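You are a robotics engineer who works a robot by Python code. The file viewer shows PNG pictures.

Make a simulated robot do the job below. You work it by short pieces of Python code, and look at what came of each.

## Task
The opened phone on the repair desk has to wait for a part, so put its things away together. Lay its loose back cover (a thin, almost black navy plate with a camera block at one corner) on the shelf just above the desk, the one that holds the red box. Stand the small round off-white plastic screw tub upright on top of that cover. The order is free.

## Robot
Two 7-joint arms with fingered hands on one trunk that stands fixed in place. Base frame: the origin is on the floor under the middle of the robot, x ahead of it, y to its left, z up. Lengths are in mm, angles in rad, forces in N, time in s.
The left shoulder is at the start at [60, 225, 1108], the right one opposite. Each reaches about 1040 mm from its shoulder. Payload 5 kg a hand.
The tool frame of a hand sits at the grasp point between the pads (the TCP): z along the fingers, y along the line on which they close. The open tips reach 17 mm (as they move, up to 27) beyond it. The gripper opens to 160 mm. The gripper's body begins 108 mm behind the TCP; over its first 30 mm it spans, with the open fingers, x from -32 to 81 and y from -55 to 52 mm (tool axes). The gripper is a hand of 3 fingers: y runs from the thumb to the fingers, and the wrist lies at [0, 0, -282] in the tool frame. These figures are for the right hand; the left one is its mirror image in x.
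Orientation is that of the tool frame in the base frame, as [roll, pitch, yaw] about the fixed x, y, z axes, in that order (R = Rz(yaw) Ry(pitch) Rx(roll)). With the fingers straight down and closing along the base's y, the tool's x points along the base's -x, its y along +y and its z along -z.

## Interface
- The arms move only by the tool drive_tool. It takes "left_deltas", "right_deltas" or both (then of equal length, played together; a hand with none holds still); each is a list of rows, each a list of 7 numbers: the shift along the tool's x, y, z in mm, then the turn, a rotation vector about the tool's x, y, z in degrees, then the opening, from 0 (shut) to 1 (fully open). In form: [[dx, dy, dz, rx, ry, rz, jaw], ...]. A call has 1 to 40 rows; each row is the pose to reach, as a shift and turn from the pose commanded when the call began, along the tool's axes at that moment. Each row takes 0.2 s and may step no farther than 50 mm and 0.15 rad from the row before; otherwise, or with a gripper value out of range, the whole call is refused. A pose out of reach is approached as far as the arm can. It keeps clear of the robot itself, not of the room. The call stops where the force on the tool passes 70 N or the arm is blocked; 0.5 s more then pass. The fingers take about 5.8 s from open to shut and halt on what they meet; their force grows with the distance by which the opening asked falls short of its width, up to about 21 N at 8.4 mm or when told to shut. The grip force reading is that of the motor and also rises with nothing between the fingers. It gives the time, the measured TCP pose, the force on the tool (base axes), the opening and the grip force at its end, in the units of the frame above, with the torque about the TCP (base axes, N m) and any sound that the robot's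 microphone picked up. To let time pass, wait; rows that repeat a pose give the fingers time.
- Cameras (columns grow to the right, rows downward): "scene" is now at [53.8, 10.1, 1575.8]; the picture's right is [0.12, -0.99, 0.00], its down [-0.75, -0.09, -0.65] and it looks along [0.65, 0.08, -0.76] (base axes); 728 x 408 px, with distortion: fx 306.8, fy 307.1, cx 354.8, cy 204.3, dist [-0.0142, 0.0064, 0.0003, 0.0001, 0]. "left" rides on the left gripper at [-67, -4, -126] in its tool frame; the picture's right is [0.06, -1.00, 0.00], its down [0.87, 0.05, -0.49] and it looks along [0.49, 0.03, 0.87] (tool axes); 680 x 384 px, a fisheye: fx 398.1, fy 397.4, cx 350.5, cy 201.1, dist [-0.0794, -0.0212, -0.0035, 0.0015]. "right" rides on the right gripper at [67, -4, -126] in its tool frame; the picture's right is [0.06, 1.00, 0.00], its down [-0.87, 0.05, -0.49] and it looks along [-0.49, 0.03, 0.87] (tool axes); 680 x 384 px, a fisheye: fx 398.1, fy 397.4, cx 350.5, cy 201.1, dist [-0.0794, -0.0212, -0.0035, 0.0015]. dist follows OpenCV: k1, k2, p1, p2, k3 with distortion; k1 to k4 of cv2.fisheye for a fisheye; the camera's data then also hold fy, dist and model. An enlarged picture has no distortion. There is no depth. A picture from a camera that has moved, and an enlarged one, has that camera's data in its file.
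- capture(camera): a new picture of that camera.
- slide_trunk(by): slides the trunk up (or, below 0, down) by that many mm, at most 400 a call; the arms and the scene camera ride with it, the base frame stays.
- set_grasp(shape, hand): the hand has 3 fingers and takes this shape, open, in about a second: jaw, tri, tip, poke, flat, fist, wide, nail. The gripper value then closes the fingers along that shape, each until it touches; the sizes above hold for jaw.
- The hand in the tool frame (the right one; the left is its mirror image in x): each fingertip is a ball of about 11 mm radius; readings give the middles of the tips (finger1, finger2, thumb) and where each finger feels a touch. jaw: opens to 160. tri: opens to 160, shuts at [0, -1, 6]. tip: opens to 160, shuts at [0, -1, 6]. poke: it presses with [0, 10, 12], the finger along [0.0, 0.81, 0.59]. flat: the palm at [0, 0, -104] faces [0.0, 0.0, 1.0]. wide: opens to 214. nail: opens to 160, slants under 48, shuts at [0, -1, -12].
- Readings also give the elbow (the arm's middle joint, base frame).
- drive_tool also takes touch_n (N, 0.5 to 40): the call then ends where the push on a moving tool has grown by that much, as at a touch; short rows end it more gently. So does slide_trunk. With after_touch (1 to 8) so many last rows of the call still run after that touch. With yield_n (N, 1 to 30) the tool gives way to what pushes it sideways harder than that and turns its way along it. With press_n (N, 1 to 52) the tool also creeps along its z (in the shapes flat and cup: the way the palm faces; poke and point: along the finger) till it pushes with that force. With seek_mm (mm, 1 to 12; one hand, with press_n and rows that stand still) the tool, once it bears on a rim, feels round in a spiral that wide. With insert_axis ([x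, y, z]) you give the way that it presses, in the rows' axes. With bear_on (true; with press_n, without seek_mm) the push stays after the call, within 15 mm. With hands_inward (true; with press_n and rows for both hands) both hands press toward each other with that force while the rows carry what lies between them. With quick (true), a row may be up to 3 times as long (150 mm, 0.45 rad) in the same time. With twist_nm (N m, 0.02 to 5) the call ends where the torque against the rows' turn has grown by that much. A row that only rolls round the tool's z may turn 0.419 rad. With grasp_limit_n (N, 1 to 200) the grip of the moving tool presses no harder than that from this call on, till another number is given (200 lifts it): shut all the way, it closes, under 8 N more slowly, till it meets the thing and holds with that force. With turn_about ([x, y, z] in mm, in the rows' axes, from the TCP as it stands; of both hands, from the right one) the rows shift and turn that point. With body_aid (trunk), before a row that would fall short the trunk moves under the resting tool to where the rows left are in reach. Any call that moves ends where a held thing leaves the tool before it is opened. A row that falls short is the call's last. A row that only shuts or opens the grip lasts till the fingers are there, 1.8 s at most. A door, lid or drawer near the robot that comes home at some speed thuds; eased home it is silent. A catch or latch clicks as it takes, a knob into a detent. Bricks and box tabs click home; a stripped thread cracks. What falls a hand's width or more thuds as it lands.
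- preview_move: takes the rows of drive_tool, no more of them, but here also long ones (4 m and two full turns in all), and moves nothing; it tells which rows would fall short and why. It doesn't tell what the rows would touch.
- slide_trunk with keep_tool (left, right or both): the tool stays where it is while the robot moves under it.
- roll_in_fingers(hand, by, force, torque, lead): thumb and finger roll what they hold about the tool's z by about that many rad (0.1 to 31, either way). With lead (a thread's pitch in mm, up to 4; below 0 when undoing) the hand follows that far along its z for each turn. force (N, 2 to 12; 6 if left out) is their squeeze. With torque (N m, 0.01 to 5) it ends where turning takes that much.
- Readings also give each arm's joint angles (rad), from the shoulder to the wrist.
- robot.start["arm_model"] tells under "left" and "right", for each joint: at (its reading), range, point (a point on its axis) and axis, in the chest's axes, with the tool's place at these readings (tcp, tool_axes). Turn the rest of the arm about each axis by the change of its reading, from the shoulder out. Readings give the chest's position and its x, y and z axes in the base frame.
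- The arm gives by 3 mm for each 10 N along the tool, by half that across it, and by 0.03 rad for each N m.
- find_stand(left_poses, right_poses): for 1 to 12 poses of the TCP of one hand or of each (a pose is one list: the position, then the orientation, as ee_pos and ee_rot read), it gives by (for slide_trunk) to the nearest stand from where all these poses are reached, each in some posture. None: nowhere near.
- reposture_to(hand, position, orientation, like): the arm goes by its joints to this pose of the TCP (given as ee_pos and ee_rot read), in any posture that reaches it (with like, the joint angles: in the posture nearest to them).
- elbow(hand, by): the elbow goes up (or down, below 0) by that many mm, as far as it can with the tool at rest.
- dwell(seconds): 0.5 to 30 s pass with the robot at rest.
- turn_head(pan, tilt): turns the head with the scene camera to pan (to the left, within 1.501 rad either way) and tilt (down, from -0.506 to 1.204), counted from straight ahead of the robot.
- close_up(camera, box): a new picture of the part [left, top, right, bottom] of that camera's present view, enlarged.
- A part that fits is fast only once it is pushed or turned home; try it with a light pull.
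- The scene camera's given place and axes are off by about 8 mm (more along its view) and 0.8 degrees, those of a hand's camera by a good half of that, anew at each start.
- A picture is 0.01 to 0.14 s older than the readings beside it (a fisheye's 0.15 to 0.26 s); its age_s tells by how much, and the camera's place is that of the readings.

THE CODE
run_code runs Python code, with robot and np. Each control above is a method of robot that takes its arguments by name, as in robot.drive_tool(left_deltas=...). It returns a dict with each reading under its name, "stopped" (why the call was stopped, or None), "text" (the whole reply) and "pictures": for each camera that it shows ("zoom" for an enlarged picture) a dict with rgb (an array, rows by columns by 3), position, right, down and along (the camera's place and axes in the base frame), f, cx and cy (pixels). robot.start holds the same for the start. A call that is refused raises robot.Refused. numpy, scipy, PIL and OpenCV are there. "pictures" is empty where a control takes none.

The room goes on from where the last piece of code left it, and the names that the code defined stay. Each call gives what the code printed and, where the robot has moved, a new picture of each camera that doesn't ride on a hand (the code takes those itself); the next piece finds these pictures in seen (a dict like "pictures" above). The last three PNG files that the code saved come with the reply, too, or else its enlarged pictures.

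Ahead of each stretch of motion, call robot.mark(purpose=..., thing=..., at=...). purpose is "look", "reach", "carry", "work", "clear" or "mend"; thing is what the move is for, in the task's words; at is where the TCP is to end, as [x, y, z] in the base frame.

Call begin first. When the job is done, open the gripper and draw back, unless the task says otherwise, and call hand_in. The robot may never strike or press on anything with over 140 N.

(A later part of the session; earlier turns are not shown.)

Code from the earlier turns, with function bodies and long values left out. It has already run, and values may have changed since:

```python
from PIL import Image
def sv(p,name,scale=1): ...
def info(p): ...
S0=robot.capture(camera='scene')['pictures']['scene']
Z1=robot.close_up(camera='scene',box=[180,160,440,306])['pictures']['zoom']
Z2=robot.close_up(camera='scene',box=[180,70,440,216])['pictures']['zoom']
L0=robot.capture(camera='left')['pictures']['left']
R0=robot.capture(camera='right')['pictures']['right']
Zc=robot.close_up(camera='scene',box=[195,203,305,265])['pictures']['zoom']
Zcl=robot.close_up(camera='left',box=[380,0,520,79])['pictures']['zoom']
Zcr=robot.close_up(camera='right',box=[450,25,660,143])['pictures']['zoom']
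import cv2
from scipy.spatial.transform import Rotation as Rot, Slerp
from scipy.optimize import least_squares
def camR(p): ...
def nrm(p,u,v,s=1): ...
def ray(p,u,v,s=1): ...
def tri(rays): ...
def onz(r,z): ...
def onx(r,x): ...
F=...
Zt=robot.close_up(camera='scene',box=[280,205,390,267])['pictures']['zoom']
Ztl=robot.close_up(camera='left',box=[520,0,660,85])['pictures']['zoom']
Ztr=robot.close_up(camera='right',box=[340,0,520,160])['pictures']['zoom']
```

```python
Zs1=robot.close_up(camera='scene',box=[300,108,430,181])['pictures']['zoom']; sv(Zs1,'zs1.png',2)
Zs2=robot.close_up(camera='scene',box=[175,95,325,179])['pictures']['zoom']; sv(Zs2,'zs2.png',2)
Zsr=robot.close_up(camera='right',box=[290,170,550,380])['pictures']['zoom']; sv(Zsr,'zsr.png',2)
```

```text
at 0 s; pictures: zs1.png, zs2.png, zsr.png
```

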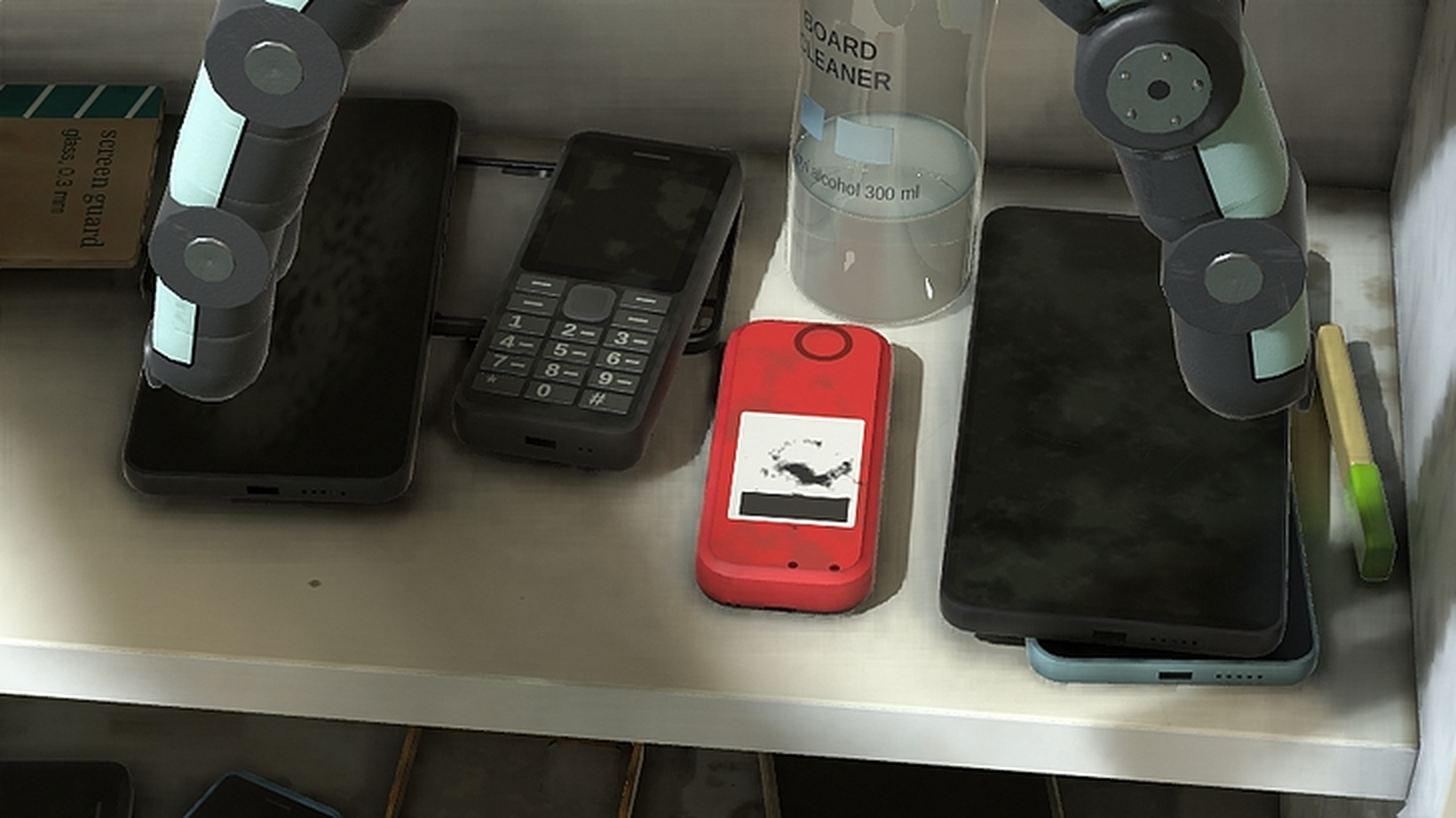

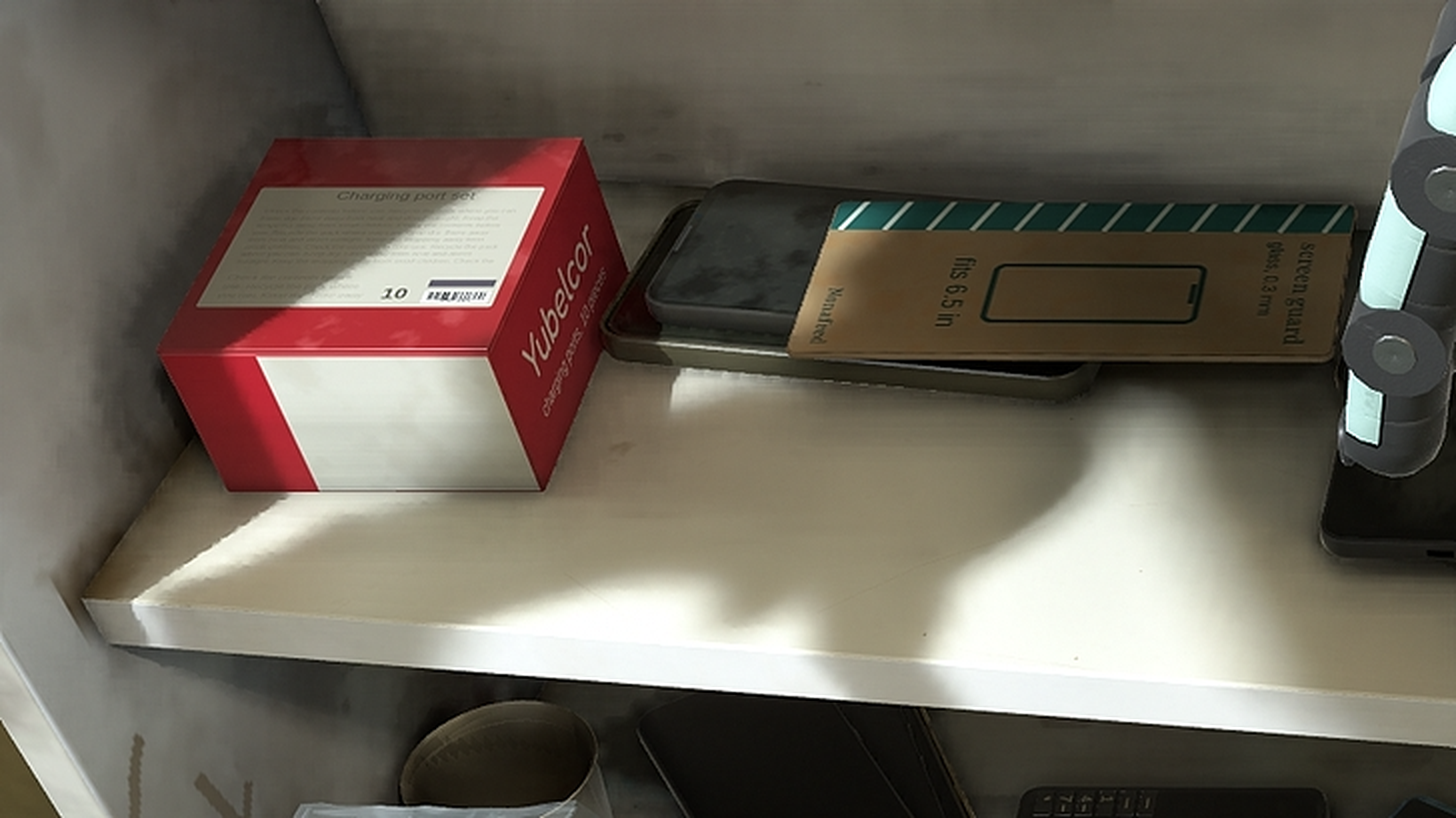

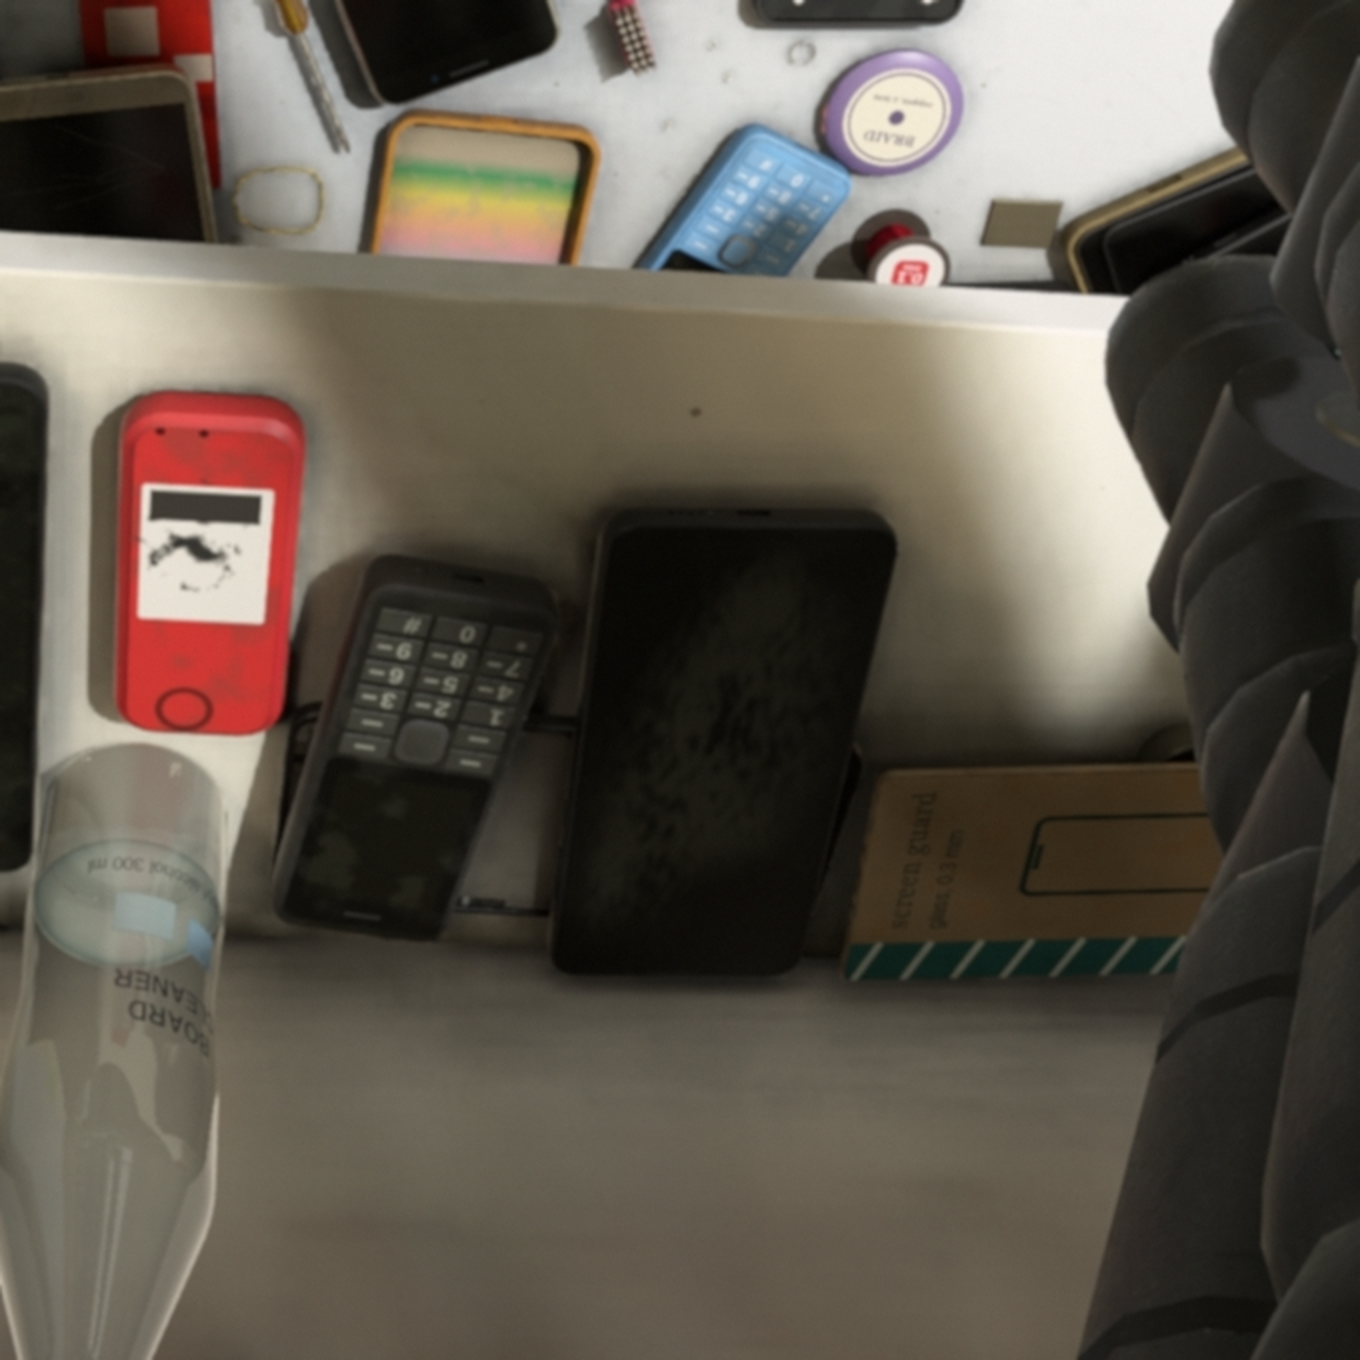

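```python
for p in (S0,Z1,Z2,Zc,Zt,Zs1,Zs2): p['cam']='scene'
for p in (L0,Zcl,Ztl): p['cam']='left'
for p in (R0,Zcr,Ztr,Zsr): p['cam']='right'
F['dot']=[(Zc,1101,352),(Zcl,1222,110),(Ztr,1222,898)]
F.update({'ts1':[(Zt,747,562),(Ztl,587,779),(Ztr,414,603)],
'ts2':[(Zt,713,596),(Ztl,554,811),(Ztr,449,561)],
'sc1':[(Zt,186,574),(Ztl,183,857),(Ztr,1015,568)],
'sc3':[(Zt,81,570),(Ztl,111,868),(Ztr,1129,567)],
'sc2':[(Zt,202,99),(Ztl,193,353),(Ztr,987,1181)],
'sc4':[(Zt,378,104),(Ztl,348,327),(Ztr,803,1182)],
'wd':[(Zt,275,535),(Ztl,245,813),(Ztr,918,624)],
'bd':[(Zt,578,521),(Ztl,449,745),(Ztr,590,674)],
'ring':[(Zt,371,49),(Ztl,331,237),(Ztr,807,1258)],
'bd2':[(Zt,1250,726),(Ztl,885,835)],
'sd':[(Zt,429,595),(Ztl,334,829),(Ztr,748,570)],
'shdot':[(Zs1,314,583),(Zsr,696,412)],
'rp1':[(Zs1,793,565),(Zsr,204,434)],'rp2':[(Zs1,834,568),(Zsr,160,431)],
'rpring':[(Zs1,824,343),(Zsr,184,709)],
'key':[(Zs1,590,301),(Zsr,422,741)],
'sg':[(Zs1,163,87),(Zsr,843,979)],
'shdot2':[(Zs2,1141,571),(Zsr,1104,487)],
})
DESK=['dotA','dotB','s1','s2','stain','dot','bd','bd2','sd']
SHELF=['shdot','shdot2']
CAL={c:np.zeros(6) for c in ('scene','left','right')}
def cray(p,u,v,s=2,cal=None):
    c=(cal or CAL)[p['cam']]; R=camR(p)
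    d=R@Rot.from_rotvec(c[3:]).apply(nrm(p,u,v,s))
    return np.array(p['position'])+R@c[:3], d/np.linalg.norm(d)
def proj(p,X,s=2):
    c=CAL[p['cam']]; R=camR(p); o=np.array(p['position'])+R@c[:3]
    Rc=R@Rot.from_rotvec(c[3:]).as_matrix()
    Y=(np.atleast_2d(X)-o)@Rc
    K=np.array([[p['f'],0,p['cx']],[0,p.get('fy',p['f']),p['cy']],[0,0,1]],float)
    if p.get('model')=='fisheye': uv=cv2.fisheye.projectPoints(Y[None],np.zeros(3),np.zeros(3),K,np.array(p['dist'],float))[0][0]
    else: uv=cv2.projectPoints(Y,np.zeros(3),np.zeros(3),K,np.array(p.get('dist',[0]*5),float))[0][:,0]
    return (uv+.5)*s-.5
def pose(r,h): return np.array(r[h+'_ee_pos']),Rot.from_euler('xyz',r[h+'_ee_rot']).as_matrix()
def tips(r,h):
    p,R=pose(r,h); return p+np.array(r[h+'_fingertips'])@R.T
from PIL import ImageDraw
def zoom(cam,box):
    p=robot.close_up(camera=cam,box=[int(b) for b in box])['pictures']['zoom']; p['cam']=cam; return p
def cap(cam):
    p=robot.capture(camera=cam)['pictures'][cam]; p['cam']=cam; return p
def draw_tips(p,T,name,s=2,r=11):
    im=Image.fromarray(p['rgb']); im=im.resize((im.width*s,im.height*s),Image.LANCZOS); d=ImageDraw.Draw(im)
    o=np.array(p['position'])
    for t in T:
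        v=t-o; v/=np.linalg.norm(v); a=np.cross(v,[0.3,0.2,1]); a/=np.linalg.norm(a); b=np.cross(v,a)
        P=[t+r*(a*np.cos(k)+b*np.sin(k)) for k in np.linspace(0,2*np.pi,40)]
        d.line([tuple(x) for x in proj(p,np.array(P),s)],fill='red',width=1)
    im.save(name)
Zlt=zoom('scene',[40,90,180,169]); Zrt=zoom('scene',[300,100,430,173])
draw_tips(Zlt,tips(robot.start,'left'),'a.png'); draw_tips(Zrt,tips(robot.start,'right'),'b.png')
draw_tips(L0,tips(robot.start,'left'),'c1.png'); draw_tips(R0,tips(robot.start,'right'),'c2.png')
Image.fromarray(np.vstack([np.array(Image.open('c1.png'))[200:600],np.array(Image.open('c2.png'))[200:600]])).save('c.png')
Image.open('a.png').save('a2.png');Image.open('b.png').save('b2.png')
```

```text
at 0 s; pictures: c.png, a2.png, b2.png
```

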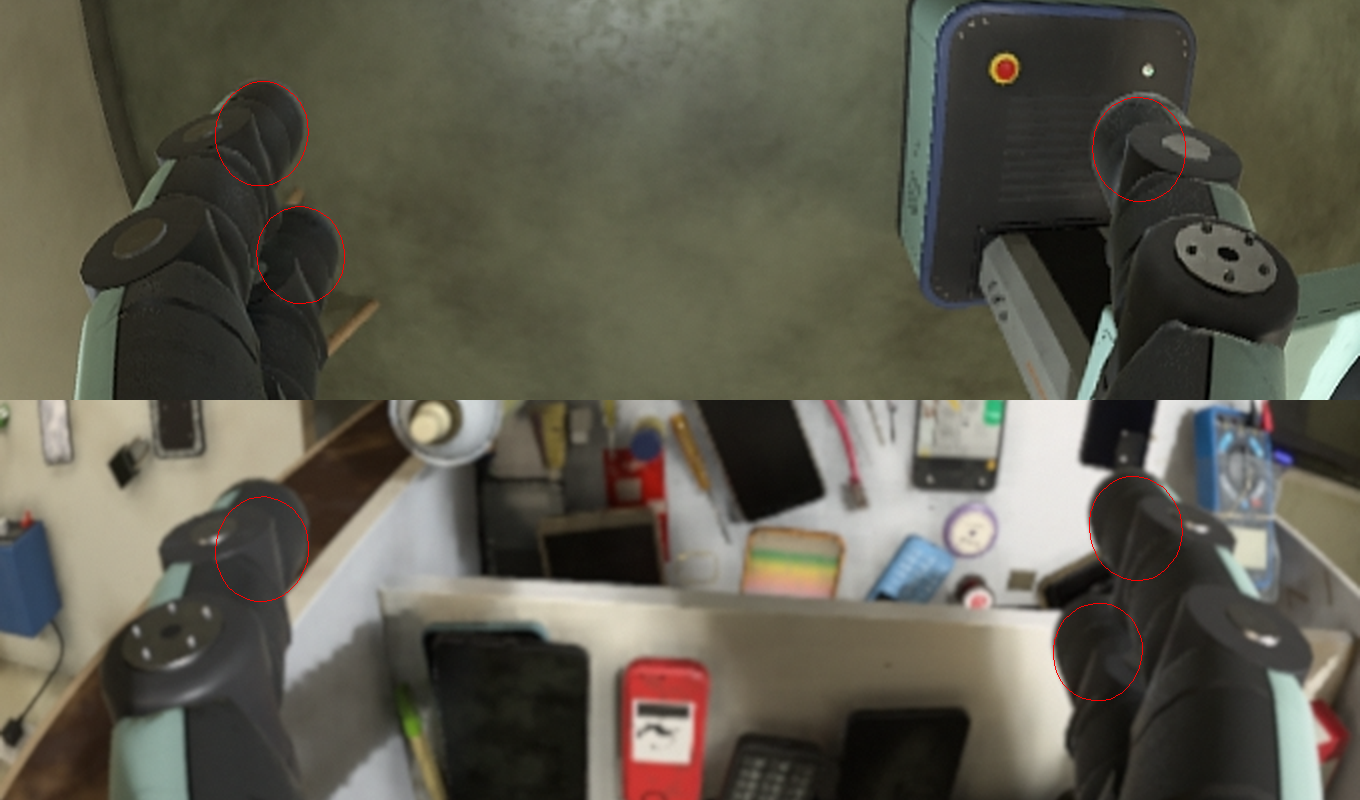

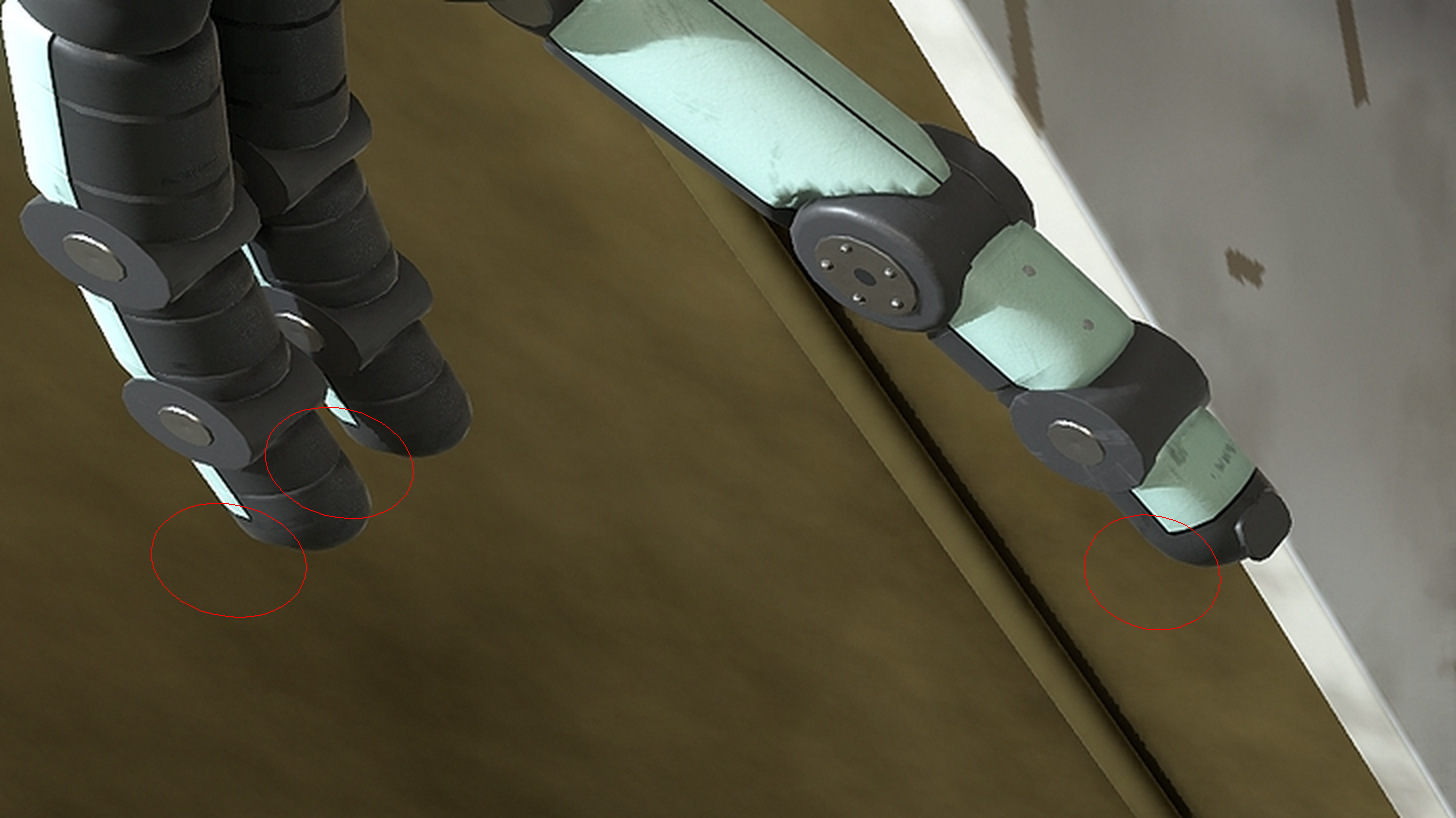

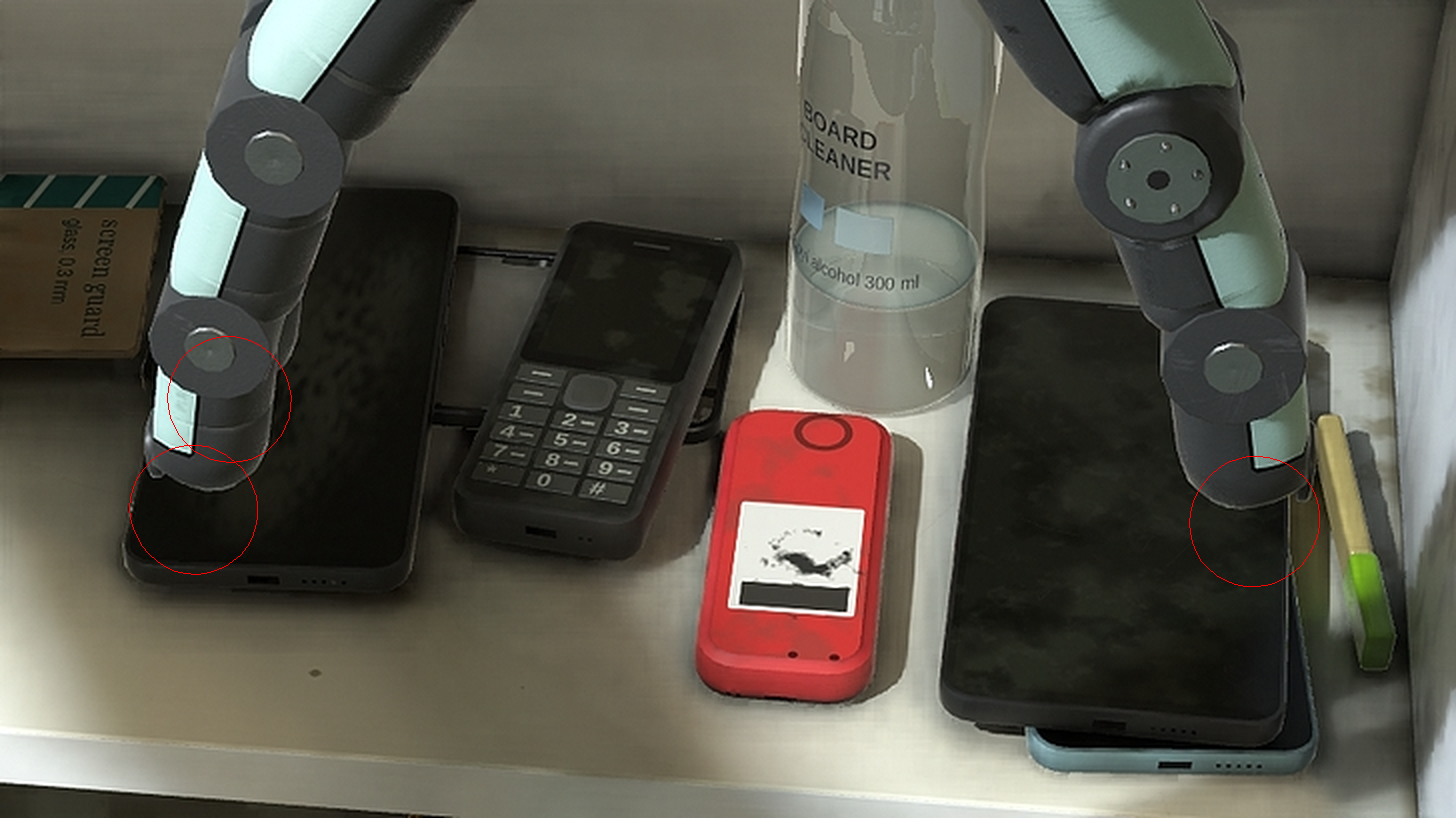

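```python
def nomtips(r,h):
    p,R=pose(r,h); T=np.array([[15,91,6],[-15,91,6],[0,-92,5.]]); 
    if h=='left': T[:,0]*=-1
    return p+((T+np.array(r[h+'_fingertips']))/2)@R.T
TL=nomtips(robot.start,'left');TR=nomtips(robot.start,'right')
KN=[(Zlt,399,401,TL[0]),(Zlt,296,494,TL[1]),(Zlt,1200,509,TL[2]),(Zrt,209,428,TR[0]),(Zrt,1243,443,TR[2]),
(L0,259,333,TL[0]),(L0,296,455,TL[1]),(L0,1139,345,TL[2]),(R0,1136,320,TR[0]),(R0,1099,443,TR[1]),(R0,262,332,TR[2])]
ZFIX={}
def BA(verbose=True):
    keys=list(F); cams=list(CAL)
    x0=np.concatenate([CAL[c] for c in cams]+[[750,950]]+[tri([cray(*o) for o in F[k]])[0] for k in keys])
    pre={k:[(np.array(p['position']),camR(p),nrm(p,u,v,2),cams.index(p['cam'])) for p,u,v in F[k]] for k in keys}
    prk=[(np.array(p['position']),camR(p),nrm(p,u,v,2),cams.index(p['cam']),X) for p,u,v,X in KN]
    def res(x):
        C=x[:18].reshape(3,6); RR=[Rot.from_rotvec(c[3:]).as_matrix() for c in C]; P=x[20:].reshape(-1,3); r=[]
        for i,c in enumerate(C):
            sp,sa=((np.array([6,6,9.]),0.010) if i==0 else (np.array([3,3,4.]),0.006))
            r+=list(c[:3]/sp)+list(c[3:]/sa)
        for k,X in zip(keys,P):
            for o,R,n,ci in pre[k]:
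                d=R@RR[ci]@n; r+=list(np.cross(X-o-R@C[ci,:3],d)/0.5)
            if k in DESK: r.append((X[2]-x[18])/0.3)
            if k in SHELF: r.append((X[2]-x[19])/0.3)
        for o,R,n,ci,X in prk:
            d=R@RR[ci]@n; r+=list(np.cross(X-o-R@C[ci,:3],d)/1.2)
        if 'desk' in ZFIX: r.append((x[18]-ZFIX['desk'])/1.)
        if 'shelf' in ZFIX: r.append((x[19]-ZFIX['shelf'])/1.)
        return np.array(r)
    s=least_squares(res,x0,x_scale='jac')
    cov=np.linalg.inv(s.jac.T@s.jac); sd=np.sqrt(np.diag(cov))
    for i,c in enumerate(cams):
        CAL[c]=s.x[6*i:6*i+6]; print(c,CAL[c][:3],np.degrees(CAL[c][3:]))
    print('cost',s.cost,'desk,shelf',s.x[18:20],sd[18:20])
    if verbose:
        for k,X,e in zip(keys,s.x[20:].reshape(-1,3),sd[20:].reshape(-1,3)): print(k,X,e,tri([cray(*o) for o in F[k]])[1])
    return s.x[18:20]
ZD,ZS=BA()
```

```text
scene [ -3.57   8.54 -15.86] [-0.77  0.18  0.22]
left [0.44 0.41 1.01] [ 0.26  0.05 -0.31]
right [0.24 2.9  0.22] [ 0.24  0.26 -0.36]
cost 10.546118197796343 desk,shelf [748.85 971.59] [2.15 2.08]
dotA [530.52 465.29 748.81] [1.58 0.93 2.17] [0.1  0.05 0.11]
dotB [523.18 466.71 748.8 ] [1.57 0.93 2.16] [0.08 0.04 0.1 ]
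s1 [497.8  483.09 748.86] [1.55 0.96 2.16] [0.42 0.07 0.46]
s2 [509.05 492.56 748.81] [1.56 0.98 2.17] [0.11 0.08 0.07]
10A [558.74 507.25 782.77] [1.52 0.97 2.15] [0.21 0.08 0.17]
stain [598.69 456.56 748.86] [1.68 0.94 2.18] [0.16 0.08 0.15]
flash [622.15 423.9  753.09] [1.83 1.34 2.79] [0.05 0.05]
sc1 [519.02 258.2  756.71] [1.56 0.77 2.11] [0.02 0.01 0.02]
sc2 [659.87 288.32 756.85] [1.68 0.9  2.24] [0.02 0.05 0.05]
sc3 [517.04 283.21 757.02] [1.55 0.77 2.1 ] [0.09 0.09 0.01]
dot [588.57 329.62 748.87] [1.64 0.82 2.16] [0.07 0.05 0.05]
ts1 [535.37 125.94 759.84] [1.62 0.89 2.21] [0.07 0.19 0.2 ]
ts2 [526.16 132.67 758.41] [1.62 0.88 2.21] [0.11 0.03 0.08]
sc4 [663.29 242.42 756.96] [1.7  0.93 2.24] [0.07 0.05 0.09]
wd [531.93 239.63 756.72] [1.57 0.78 2.13] [0.08 0.16 0.13]
bd [548.71 169.74 748.93] [1.64 0.86 2.16] [0.07 0.06 0.1 ]
ring [685.97 250.05 750.55] [1.75 0.96 2.31] [0.17 0.09 0.22]
bd2 [511.08   4.23 748.91] [1.75 1.18 2.2 ] [0.01 0.01]
sd [524.43 201.61 748.77] [1.6  0.81 2.16] [0.18 0.13 0.15]
shdot [701.22 166.33 971.58] [1.73 0.89 2.09] [0.04 0.04]
rp1 [707.76  41.04 984.52] [2.53 0.99 2.91] [0.04 0.04]
rp2 [707.15  30.26 985.14] [2.51 1.02 2.89] [0.09 0.09]
rpring [799.71  39.81 984.35] [4.42 1.15 4.16] [0.07 0.07]
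key [795.12 104.22 996.58] [4.46 1.2  4.12] [0.05 0.05]
sg [887.22 241.82 992.14] [4.25 1.85 3.52] [0.08 0.08]
shdot2 [717.38 277.71 971.6 ] [1.79 1.08 2.08] [0.04 0.04]
at 0 s; pictures: none, as the robot has not moved
```

```python
def P(p,u,v,z,s=2): return onz(cray(p,u,v,s),z)
print('desk edge',P(Zcl,0,843,ZD),P(Zcl,410,805,ZD),P(Zcl,850,765,ZD),P(Zcl,1300,724,ZD),P(Ztr,0,420,ZD),P(Ztr,1300,475,ZD))
print('cover L edge',P(Zcl,448,0,ZD+1),P(Zcl,410,860,ZD+1),'R edge',P(Zcl,930,0,ZD+2),P(Zcl,840,840,ZD+2),'near',P(Zcl,470,922,ZD+2),P(Zcl,780,906,ZD+2))
print('cover far',P(Zc,720,158,ZD+3),P(Zc,930,177,ZD+3),P(Zcr,370,1016,ZD+3))
print('cover scene L',P(Zc,680,185,ZD+3),P(Zc,472,665,ZD+3),'R',P(Zc,961,210,ZD),P(Zc,779,700,ZD),'near',P(Zc,500,708,ZD),P(Zc,730,729,ZD))
print('camblock',P(Zc,667,270,ZD+4),P(Zc,778,282,ZD+4),P(Zc,811,183,ZD+4),P(Zc,703,170,ZD+4))
print('N letter',tri([cray(Zc,515,651),cray(Zcl,472,841)]),tri([cray(Zc,555,550),cray(Zcl,480,670)]))
print('shelf edge',P(Zs2,85,598,ZS),P(Zs2,700,646,ZS),P(Zs2,1400,697,ZS),P(Zs1,1415,748,ZS))
print('shelf lower edge',onx(cray(Zs2,700,690),P(Zs2,700,646,ZS)[0]))
print('red box',P(Zs2,229,491,ZS),P(Zs2,543,490,ZS),P(Zs2,628,272,ZS),'top',onx(cray(Zs2,490,352),P(Zs2,543,490,ZS)[0]))
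print('case',P(Zs2,615,360,ZS),P(Zs2,800,377,ZS),P(Zs2,1060,402,ZS))
print('guard',P(Zs2,790,355,ZS+20),P(Zs2,1335,360,ZS+20))
print('black phone',P(Zs2,1322,550,ZS),P(Zs2,1340,560,ZS),P(Zsr,897,540,ZS+9),P(Zsr,800,960,ZS+20))
print('back wall',P(Zs2,650,183,ZS),P(Zs1,1390,190,ZS))
print('desk lower edge',onx(cray(Zc,1000,711),P(Zc,1000,668,ZD)[0]),P(Zc,1000,668,ZD))
# tub rim fit
rim=[(Zt,[(572,575),(735,408),(892,545),(735,727),(610,472),(850,445),(850,658),(612,674)]),
     (Ztr,[(264,570),(455,365),(609,535),(425,754),(315,428),(565,415),(555,690),(305,700)]),
     (Ztl,[(690,682),(761,755),(555,937),(680,890),(600,700)])]
def rr(x):
    return [np.linalg.norm(P(p,u,v,x[2])[:2]-x[:2])-x[3] for p,L in rim for u,v in L]
s=least_squares(rr,[530,125,785,38]); print('tub rim',s.x,np.array(rr(s.x)))
TUB=s.x
bot=[(Zt,[(646,590),(670,515),(765,476),(840,500),(665,660)]),(Ztr,[(522,560),(480,450),(400,418),(480,680),(385,713)]),(Ztl,[(694,755),(640,700),(650,845),(560,893)])]
def rb(x):
    return [np.linalg.norm(P(p,u,v,x[2])[:2]-x[:2])-x[3] for p,L in bot for u,v in L]
s=least_squares(rb,[530,125,755,30]); print('tub bottom',s.x,np.array(rb(s.x)))
Zu=zoom('scene',[80,0,500,236]); sv(Zu,'zu.png',2)
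Zd=zoom('scene',[180,230,330,314]); sv(Zd,'zd.png',2)
Zt2=zoom('scene',[305,228,367,263]); sv(Zt2,'zt2.png',2)
```

```text
desk edge [491.89 525.53 748.85] [493.9  453.57 748.85] [495.91 377.3  748.85] [497.95 300.29 748.85] [505.71  32.11 748.85] [496.56 318.95 748.85]
cover L edge [610.13 453.13 749.85] [485.02 453.35 749.85] R edge [605.63 378.29 750.85] [484.05 378.28 750.85] near [474.23 442.41 750.85] [473.72 387.65 750.85]
cover far [635.34 443.68 751.85] [635.43 387.53 751.85] [636.14 391.04 751.85]
cover scene L [625.62 451.03 751.85] [482.07 451.67 751.85] R [628.05 377.72 748.85] [482.69 377.9  748.85] near [473.22 442.41 748.85] [473.88 386.81 748.85]
camblock [598.24 444.61 752.85] [597.76 415.36 752.85] [629.35 417.07 752.85] [630.31 446.23 752.85]
N letter (array([487.45, 443.09, 751.22]), array([0.3, 0.3])) (array([514.87, 443.31, 752.25]), array([0.1, 0.1]))
shelf edge [668.45 598.66 971.59] [668.69 402.58 971.59] [670.5  186.86 971.59] [ 671.62 -119.45  971.59]
shelf lower edge [668.69 407.82 952.85]
red box [722.43 576.9  971.59] [734.21 477.26 971.59] [849.98 491.32 971.59] top [ 734.21  476.72 1025.25]
case [801.92 478.3  971.59] [800.   413.9  971.59] [796.75 324.53 971.59]
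guard [785.78 407.57 991.59] [803.08 231.48 991.59]
black phone [733.58 223.62 971.59] [729.54 217.07 971.59] [731.56 223.17 980.59] [880.52 227.44 991.59]
back wall [902.16 502.22 971.59] [ 906.21 -120.47  971.59]
desk lower edge [496.97 333.21 727.88] [496.97 328.66 748.85]
tub rim [524.67 126.18 779.68  38.84] [-1.01  2.23 -2.5   5.93 -0.71  1.19 -0.54  2.19 -2.77 -1.07 -1.82  0.18 -1.64 -0.93 -0.73 -0.83 -0.31  3.79 -0.79 -0.46  0.63]
tub bottom [529.33 120.33 760.05  29.82] [-1.34  1.06  0.85 -0.74  0.67 -1.44  0.23  1.06  0.95 -0.33  0.66 -0.62 -0.91 -0.09]
at 0 s; pictures: zu.png, zd.png, zt2.png
```

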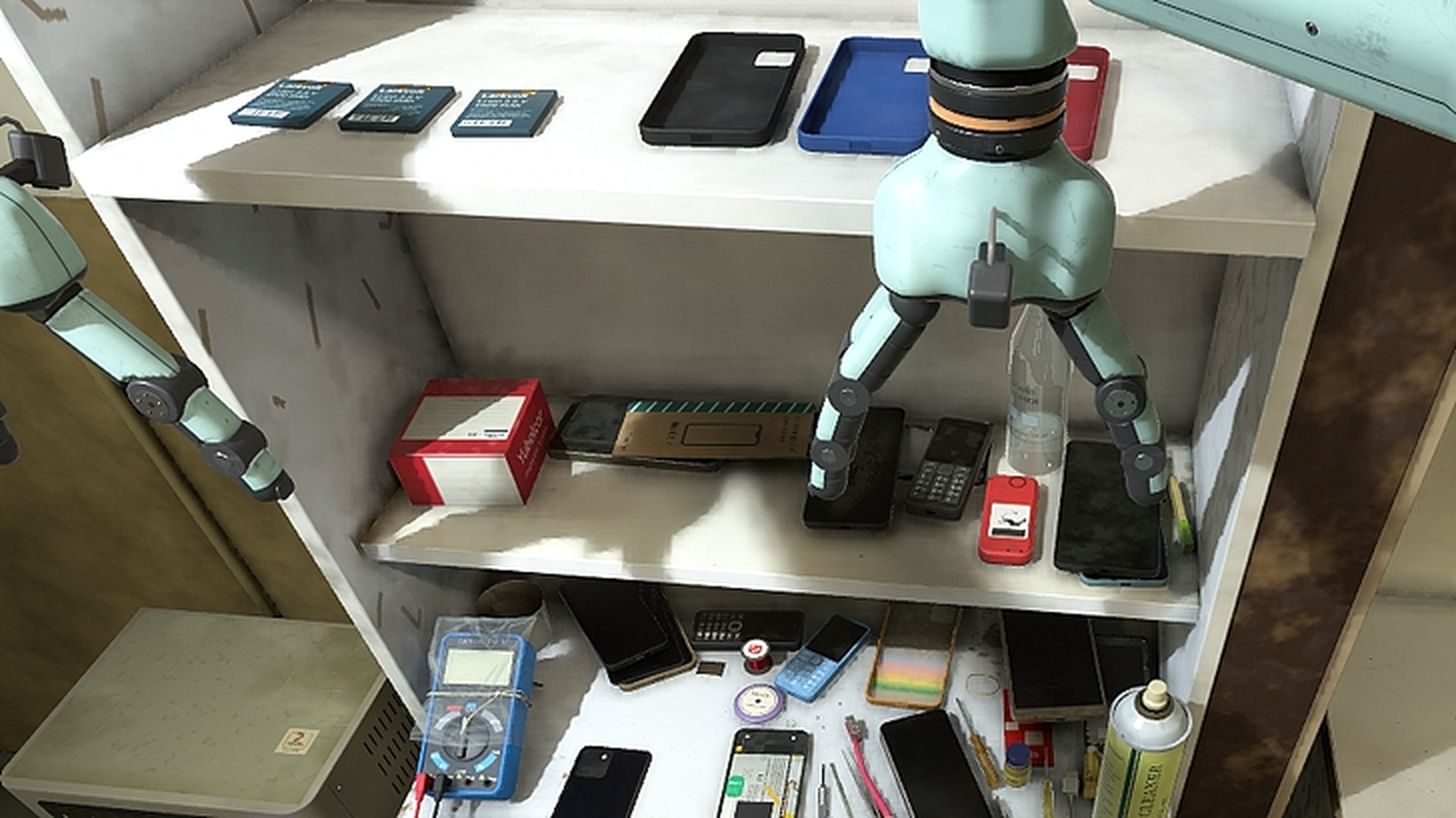

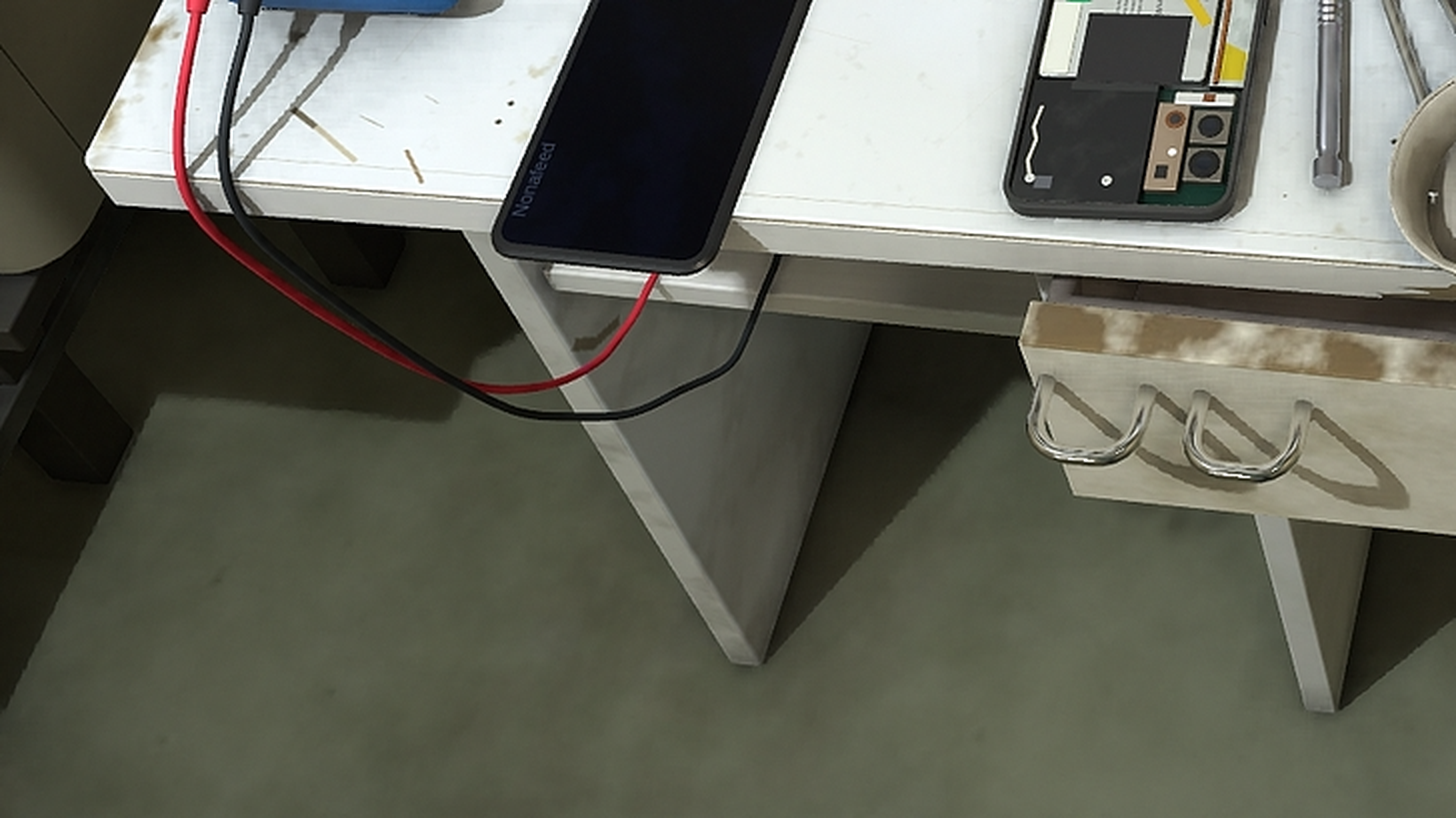

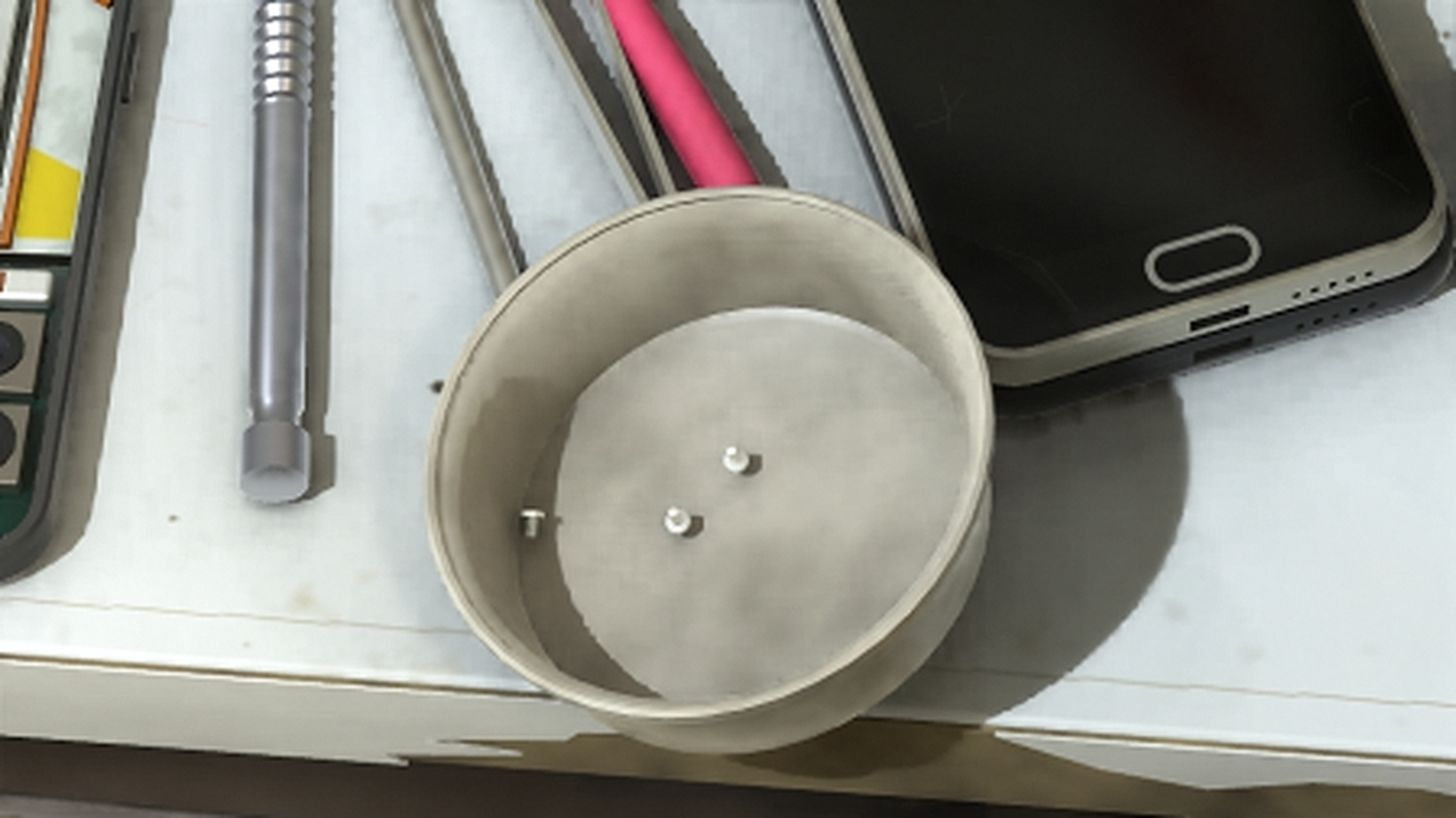

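```python
Ztl2=zoom('left',[585,18,640,74]); sv(Ztl2,'ztl2.png',2)
Ztr2=zoom('right',[365,10,450,95]); sv(Ztr2,'ztr2.png',2)
rim=[(Zt2,[(425,470),(440,390),(495,295),(600,220),(740,186),(850,207),(945,278),(996,410),(975,525),(900,630),(790,699),(680,720),(560,697),(465,605)]),
     (Ztr,[(264,570),(455,365),(609,535),(425,754),(315,428),(565,415),(555,690),(305,700)]),
     (Ztl,[(690,682),(761,755),(555,937),(680,890),(600,700)])]
def onplane(r,c,n):
    o,d=r; return o+d*((c-o)@n)/(d@n)
def rr(x):
    n=np.array([x[4],x[5],1]);n/=np.linalg.norm(n)
    return [np.linalg.norm(onplane(cray(p,u,v),x[:3],n)-x[:3])-x[3] for p,L in rim for u,v in L]
s=least_squares(rr,[530,125,785,38,0,0]); print('tub rim',s.x,s.x[4:]*57.3,np.array(rr(s.x)))
print('upper shelf',onx(cray(Zu,500,192),670),onx(cray(Zu,500,218),670),onx(cray(Zu,1313,225),672),onx(cray(Zu,75,165),668))
print('drawer',tri([cray(Zd,1019,345),cray(Ztr,1114,354)]),tri([cray(Zd,1030,302),cray(Ztr,1098,432)]), tri([cray(Zd,1085,458),cray(Ztr,1010,212)]))
print('left panel front', tri([cray(Zu,420,725),cray(Zcr,885,1075)]))
print('can top',tri([cray(Zu,1157,688),cray(R0,425,228)]))
print('leg',onx(cray(Zd,465,232),510),onz(cray(Zd,730,662),0),onz(cray(Zd,762,665),0))
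```

```text
tub rim [524.99 127.21 779.37  38.3   -0.11   0.16] [-6.43  9.15] [-0.19  0.18  0.67  0.1   0.03 -0.15 -0.35 -0.18 -0.06 -0.03  0.13  0.11  0.25 -0.9  -0.27 -0.15 -0.3  -0.15  0.13  0.44 -0.56  0.48 -0.29  0.27  0.25 -0.04
  0.58]
upper shelf [ 670.    368.64 1281.92] [ 670.    374.34 1265.32] [ 672.   -129.24 1287.04] [ 668.    649.16 1285.67]
drawer (array([476.48, 282.67, 719.8 ]), array([0.08, 0.08])) (array([492.48, 283.41, 719.55]), array([0.1, 0.1])) (array([449.92, 258.26, 698.71]), array([0.65, 0.65]))
left panel front (array([634.59, 618.18, 773.18]), array([10.26, 10.26]))
can top (array([577.61, -83.65, 973.29]), array([0.27, 0.27]))
leg [510.   490.88 695.13] [634.13 617.56   0.  ] [634.45 599.41   0.  ]
at 0 s; pictures: ztl2.png, ztr2.png
```

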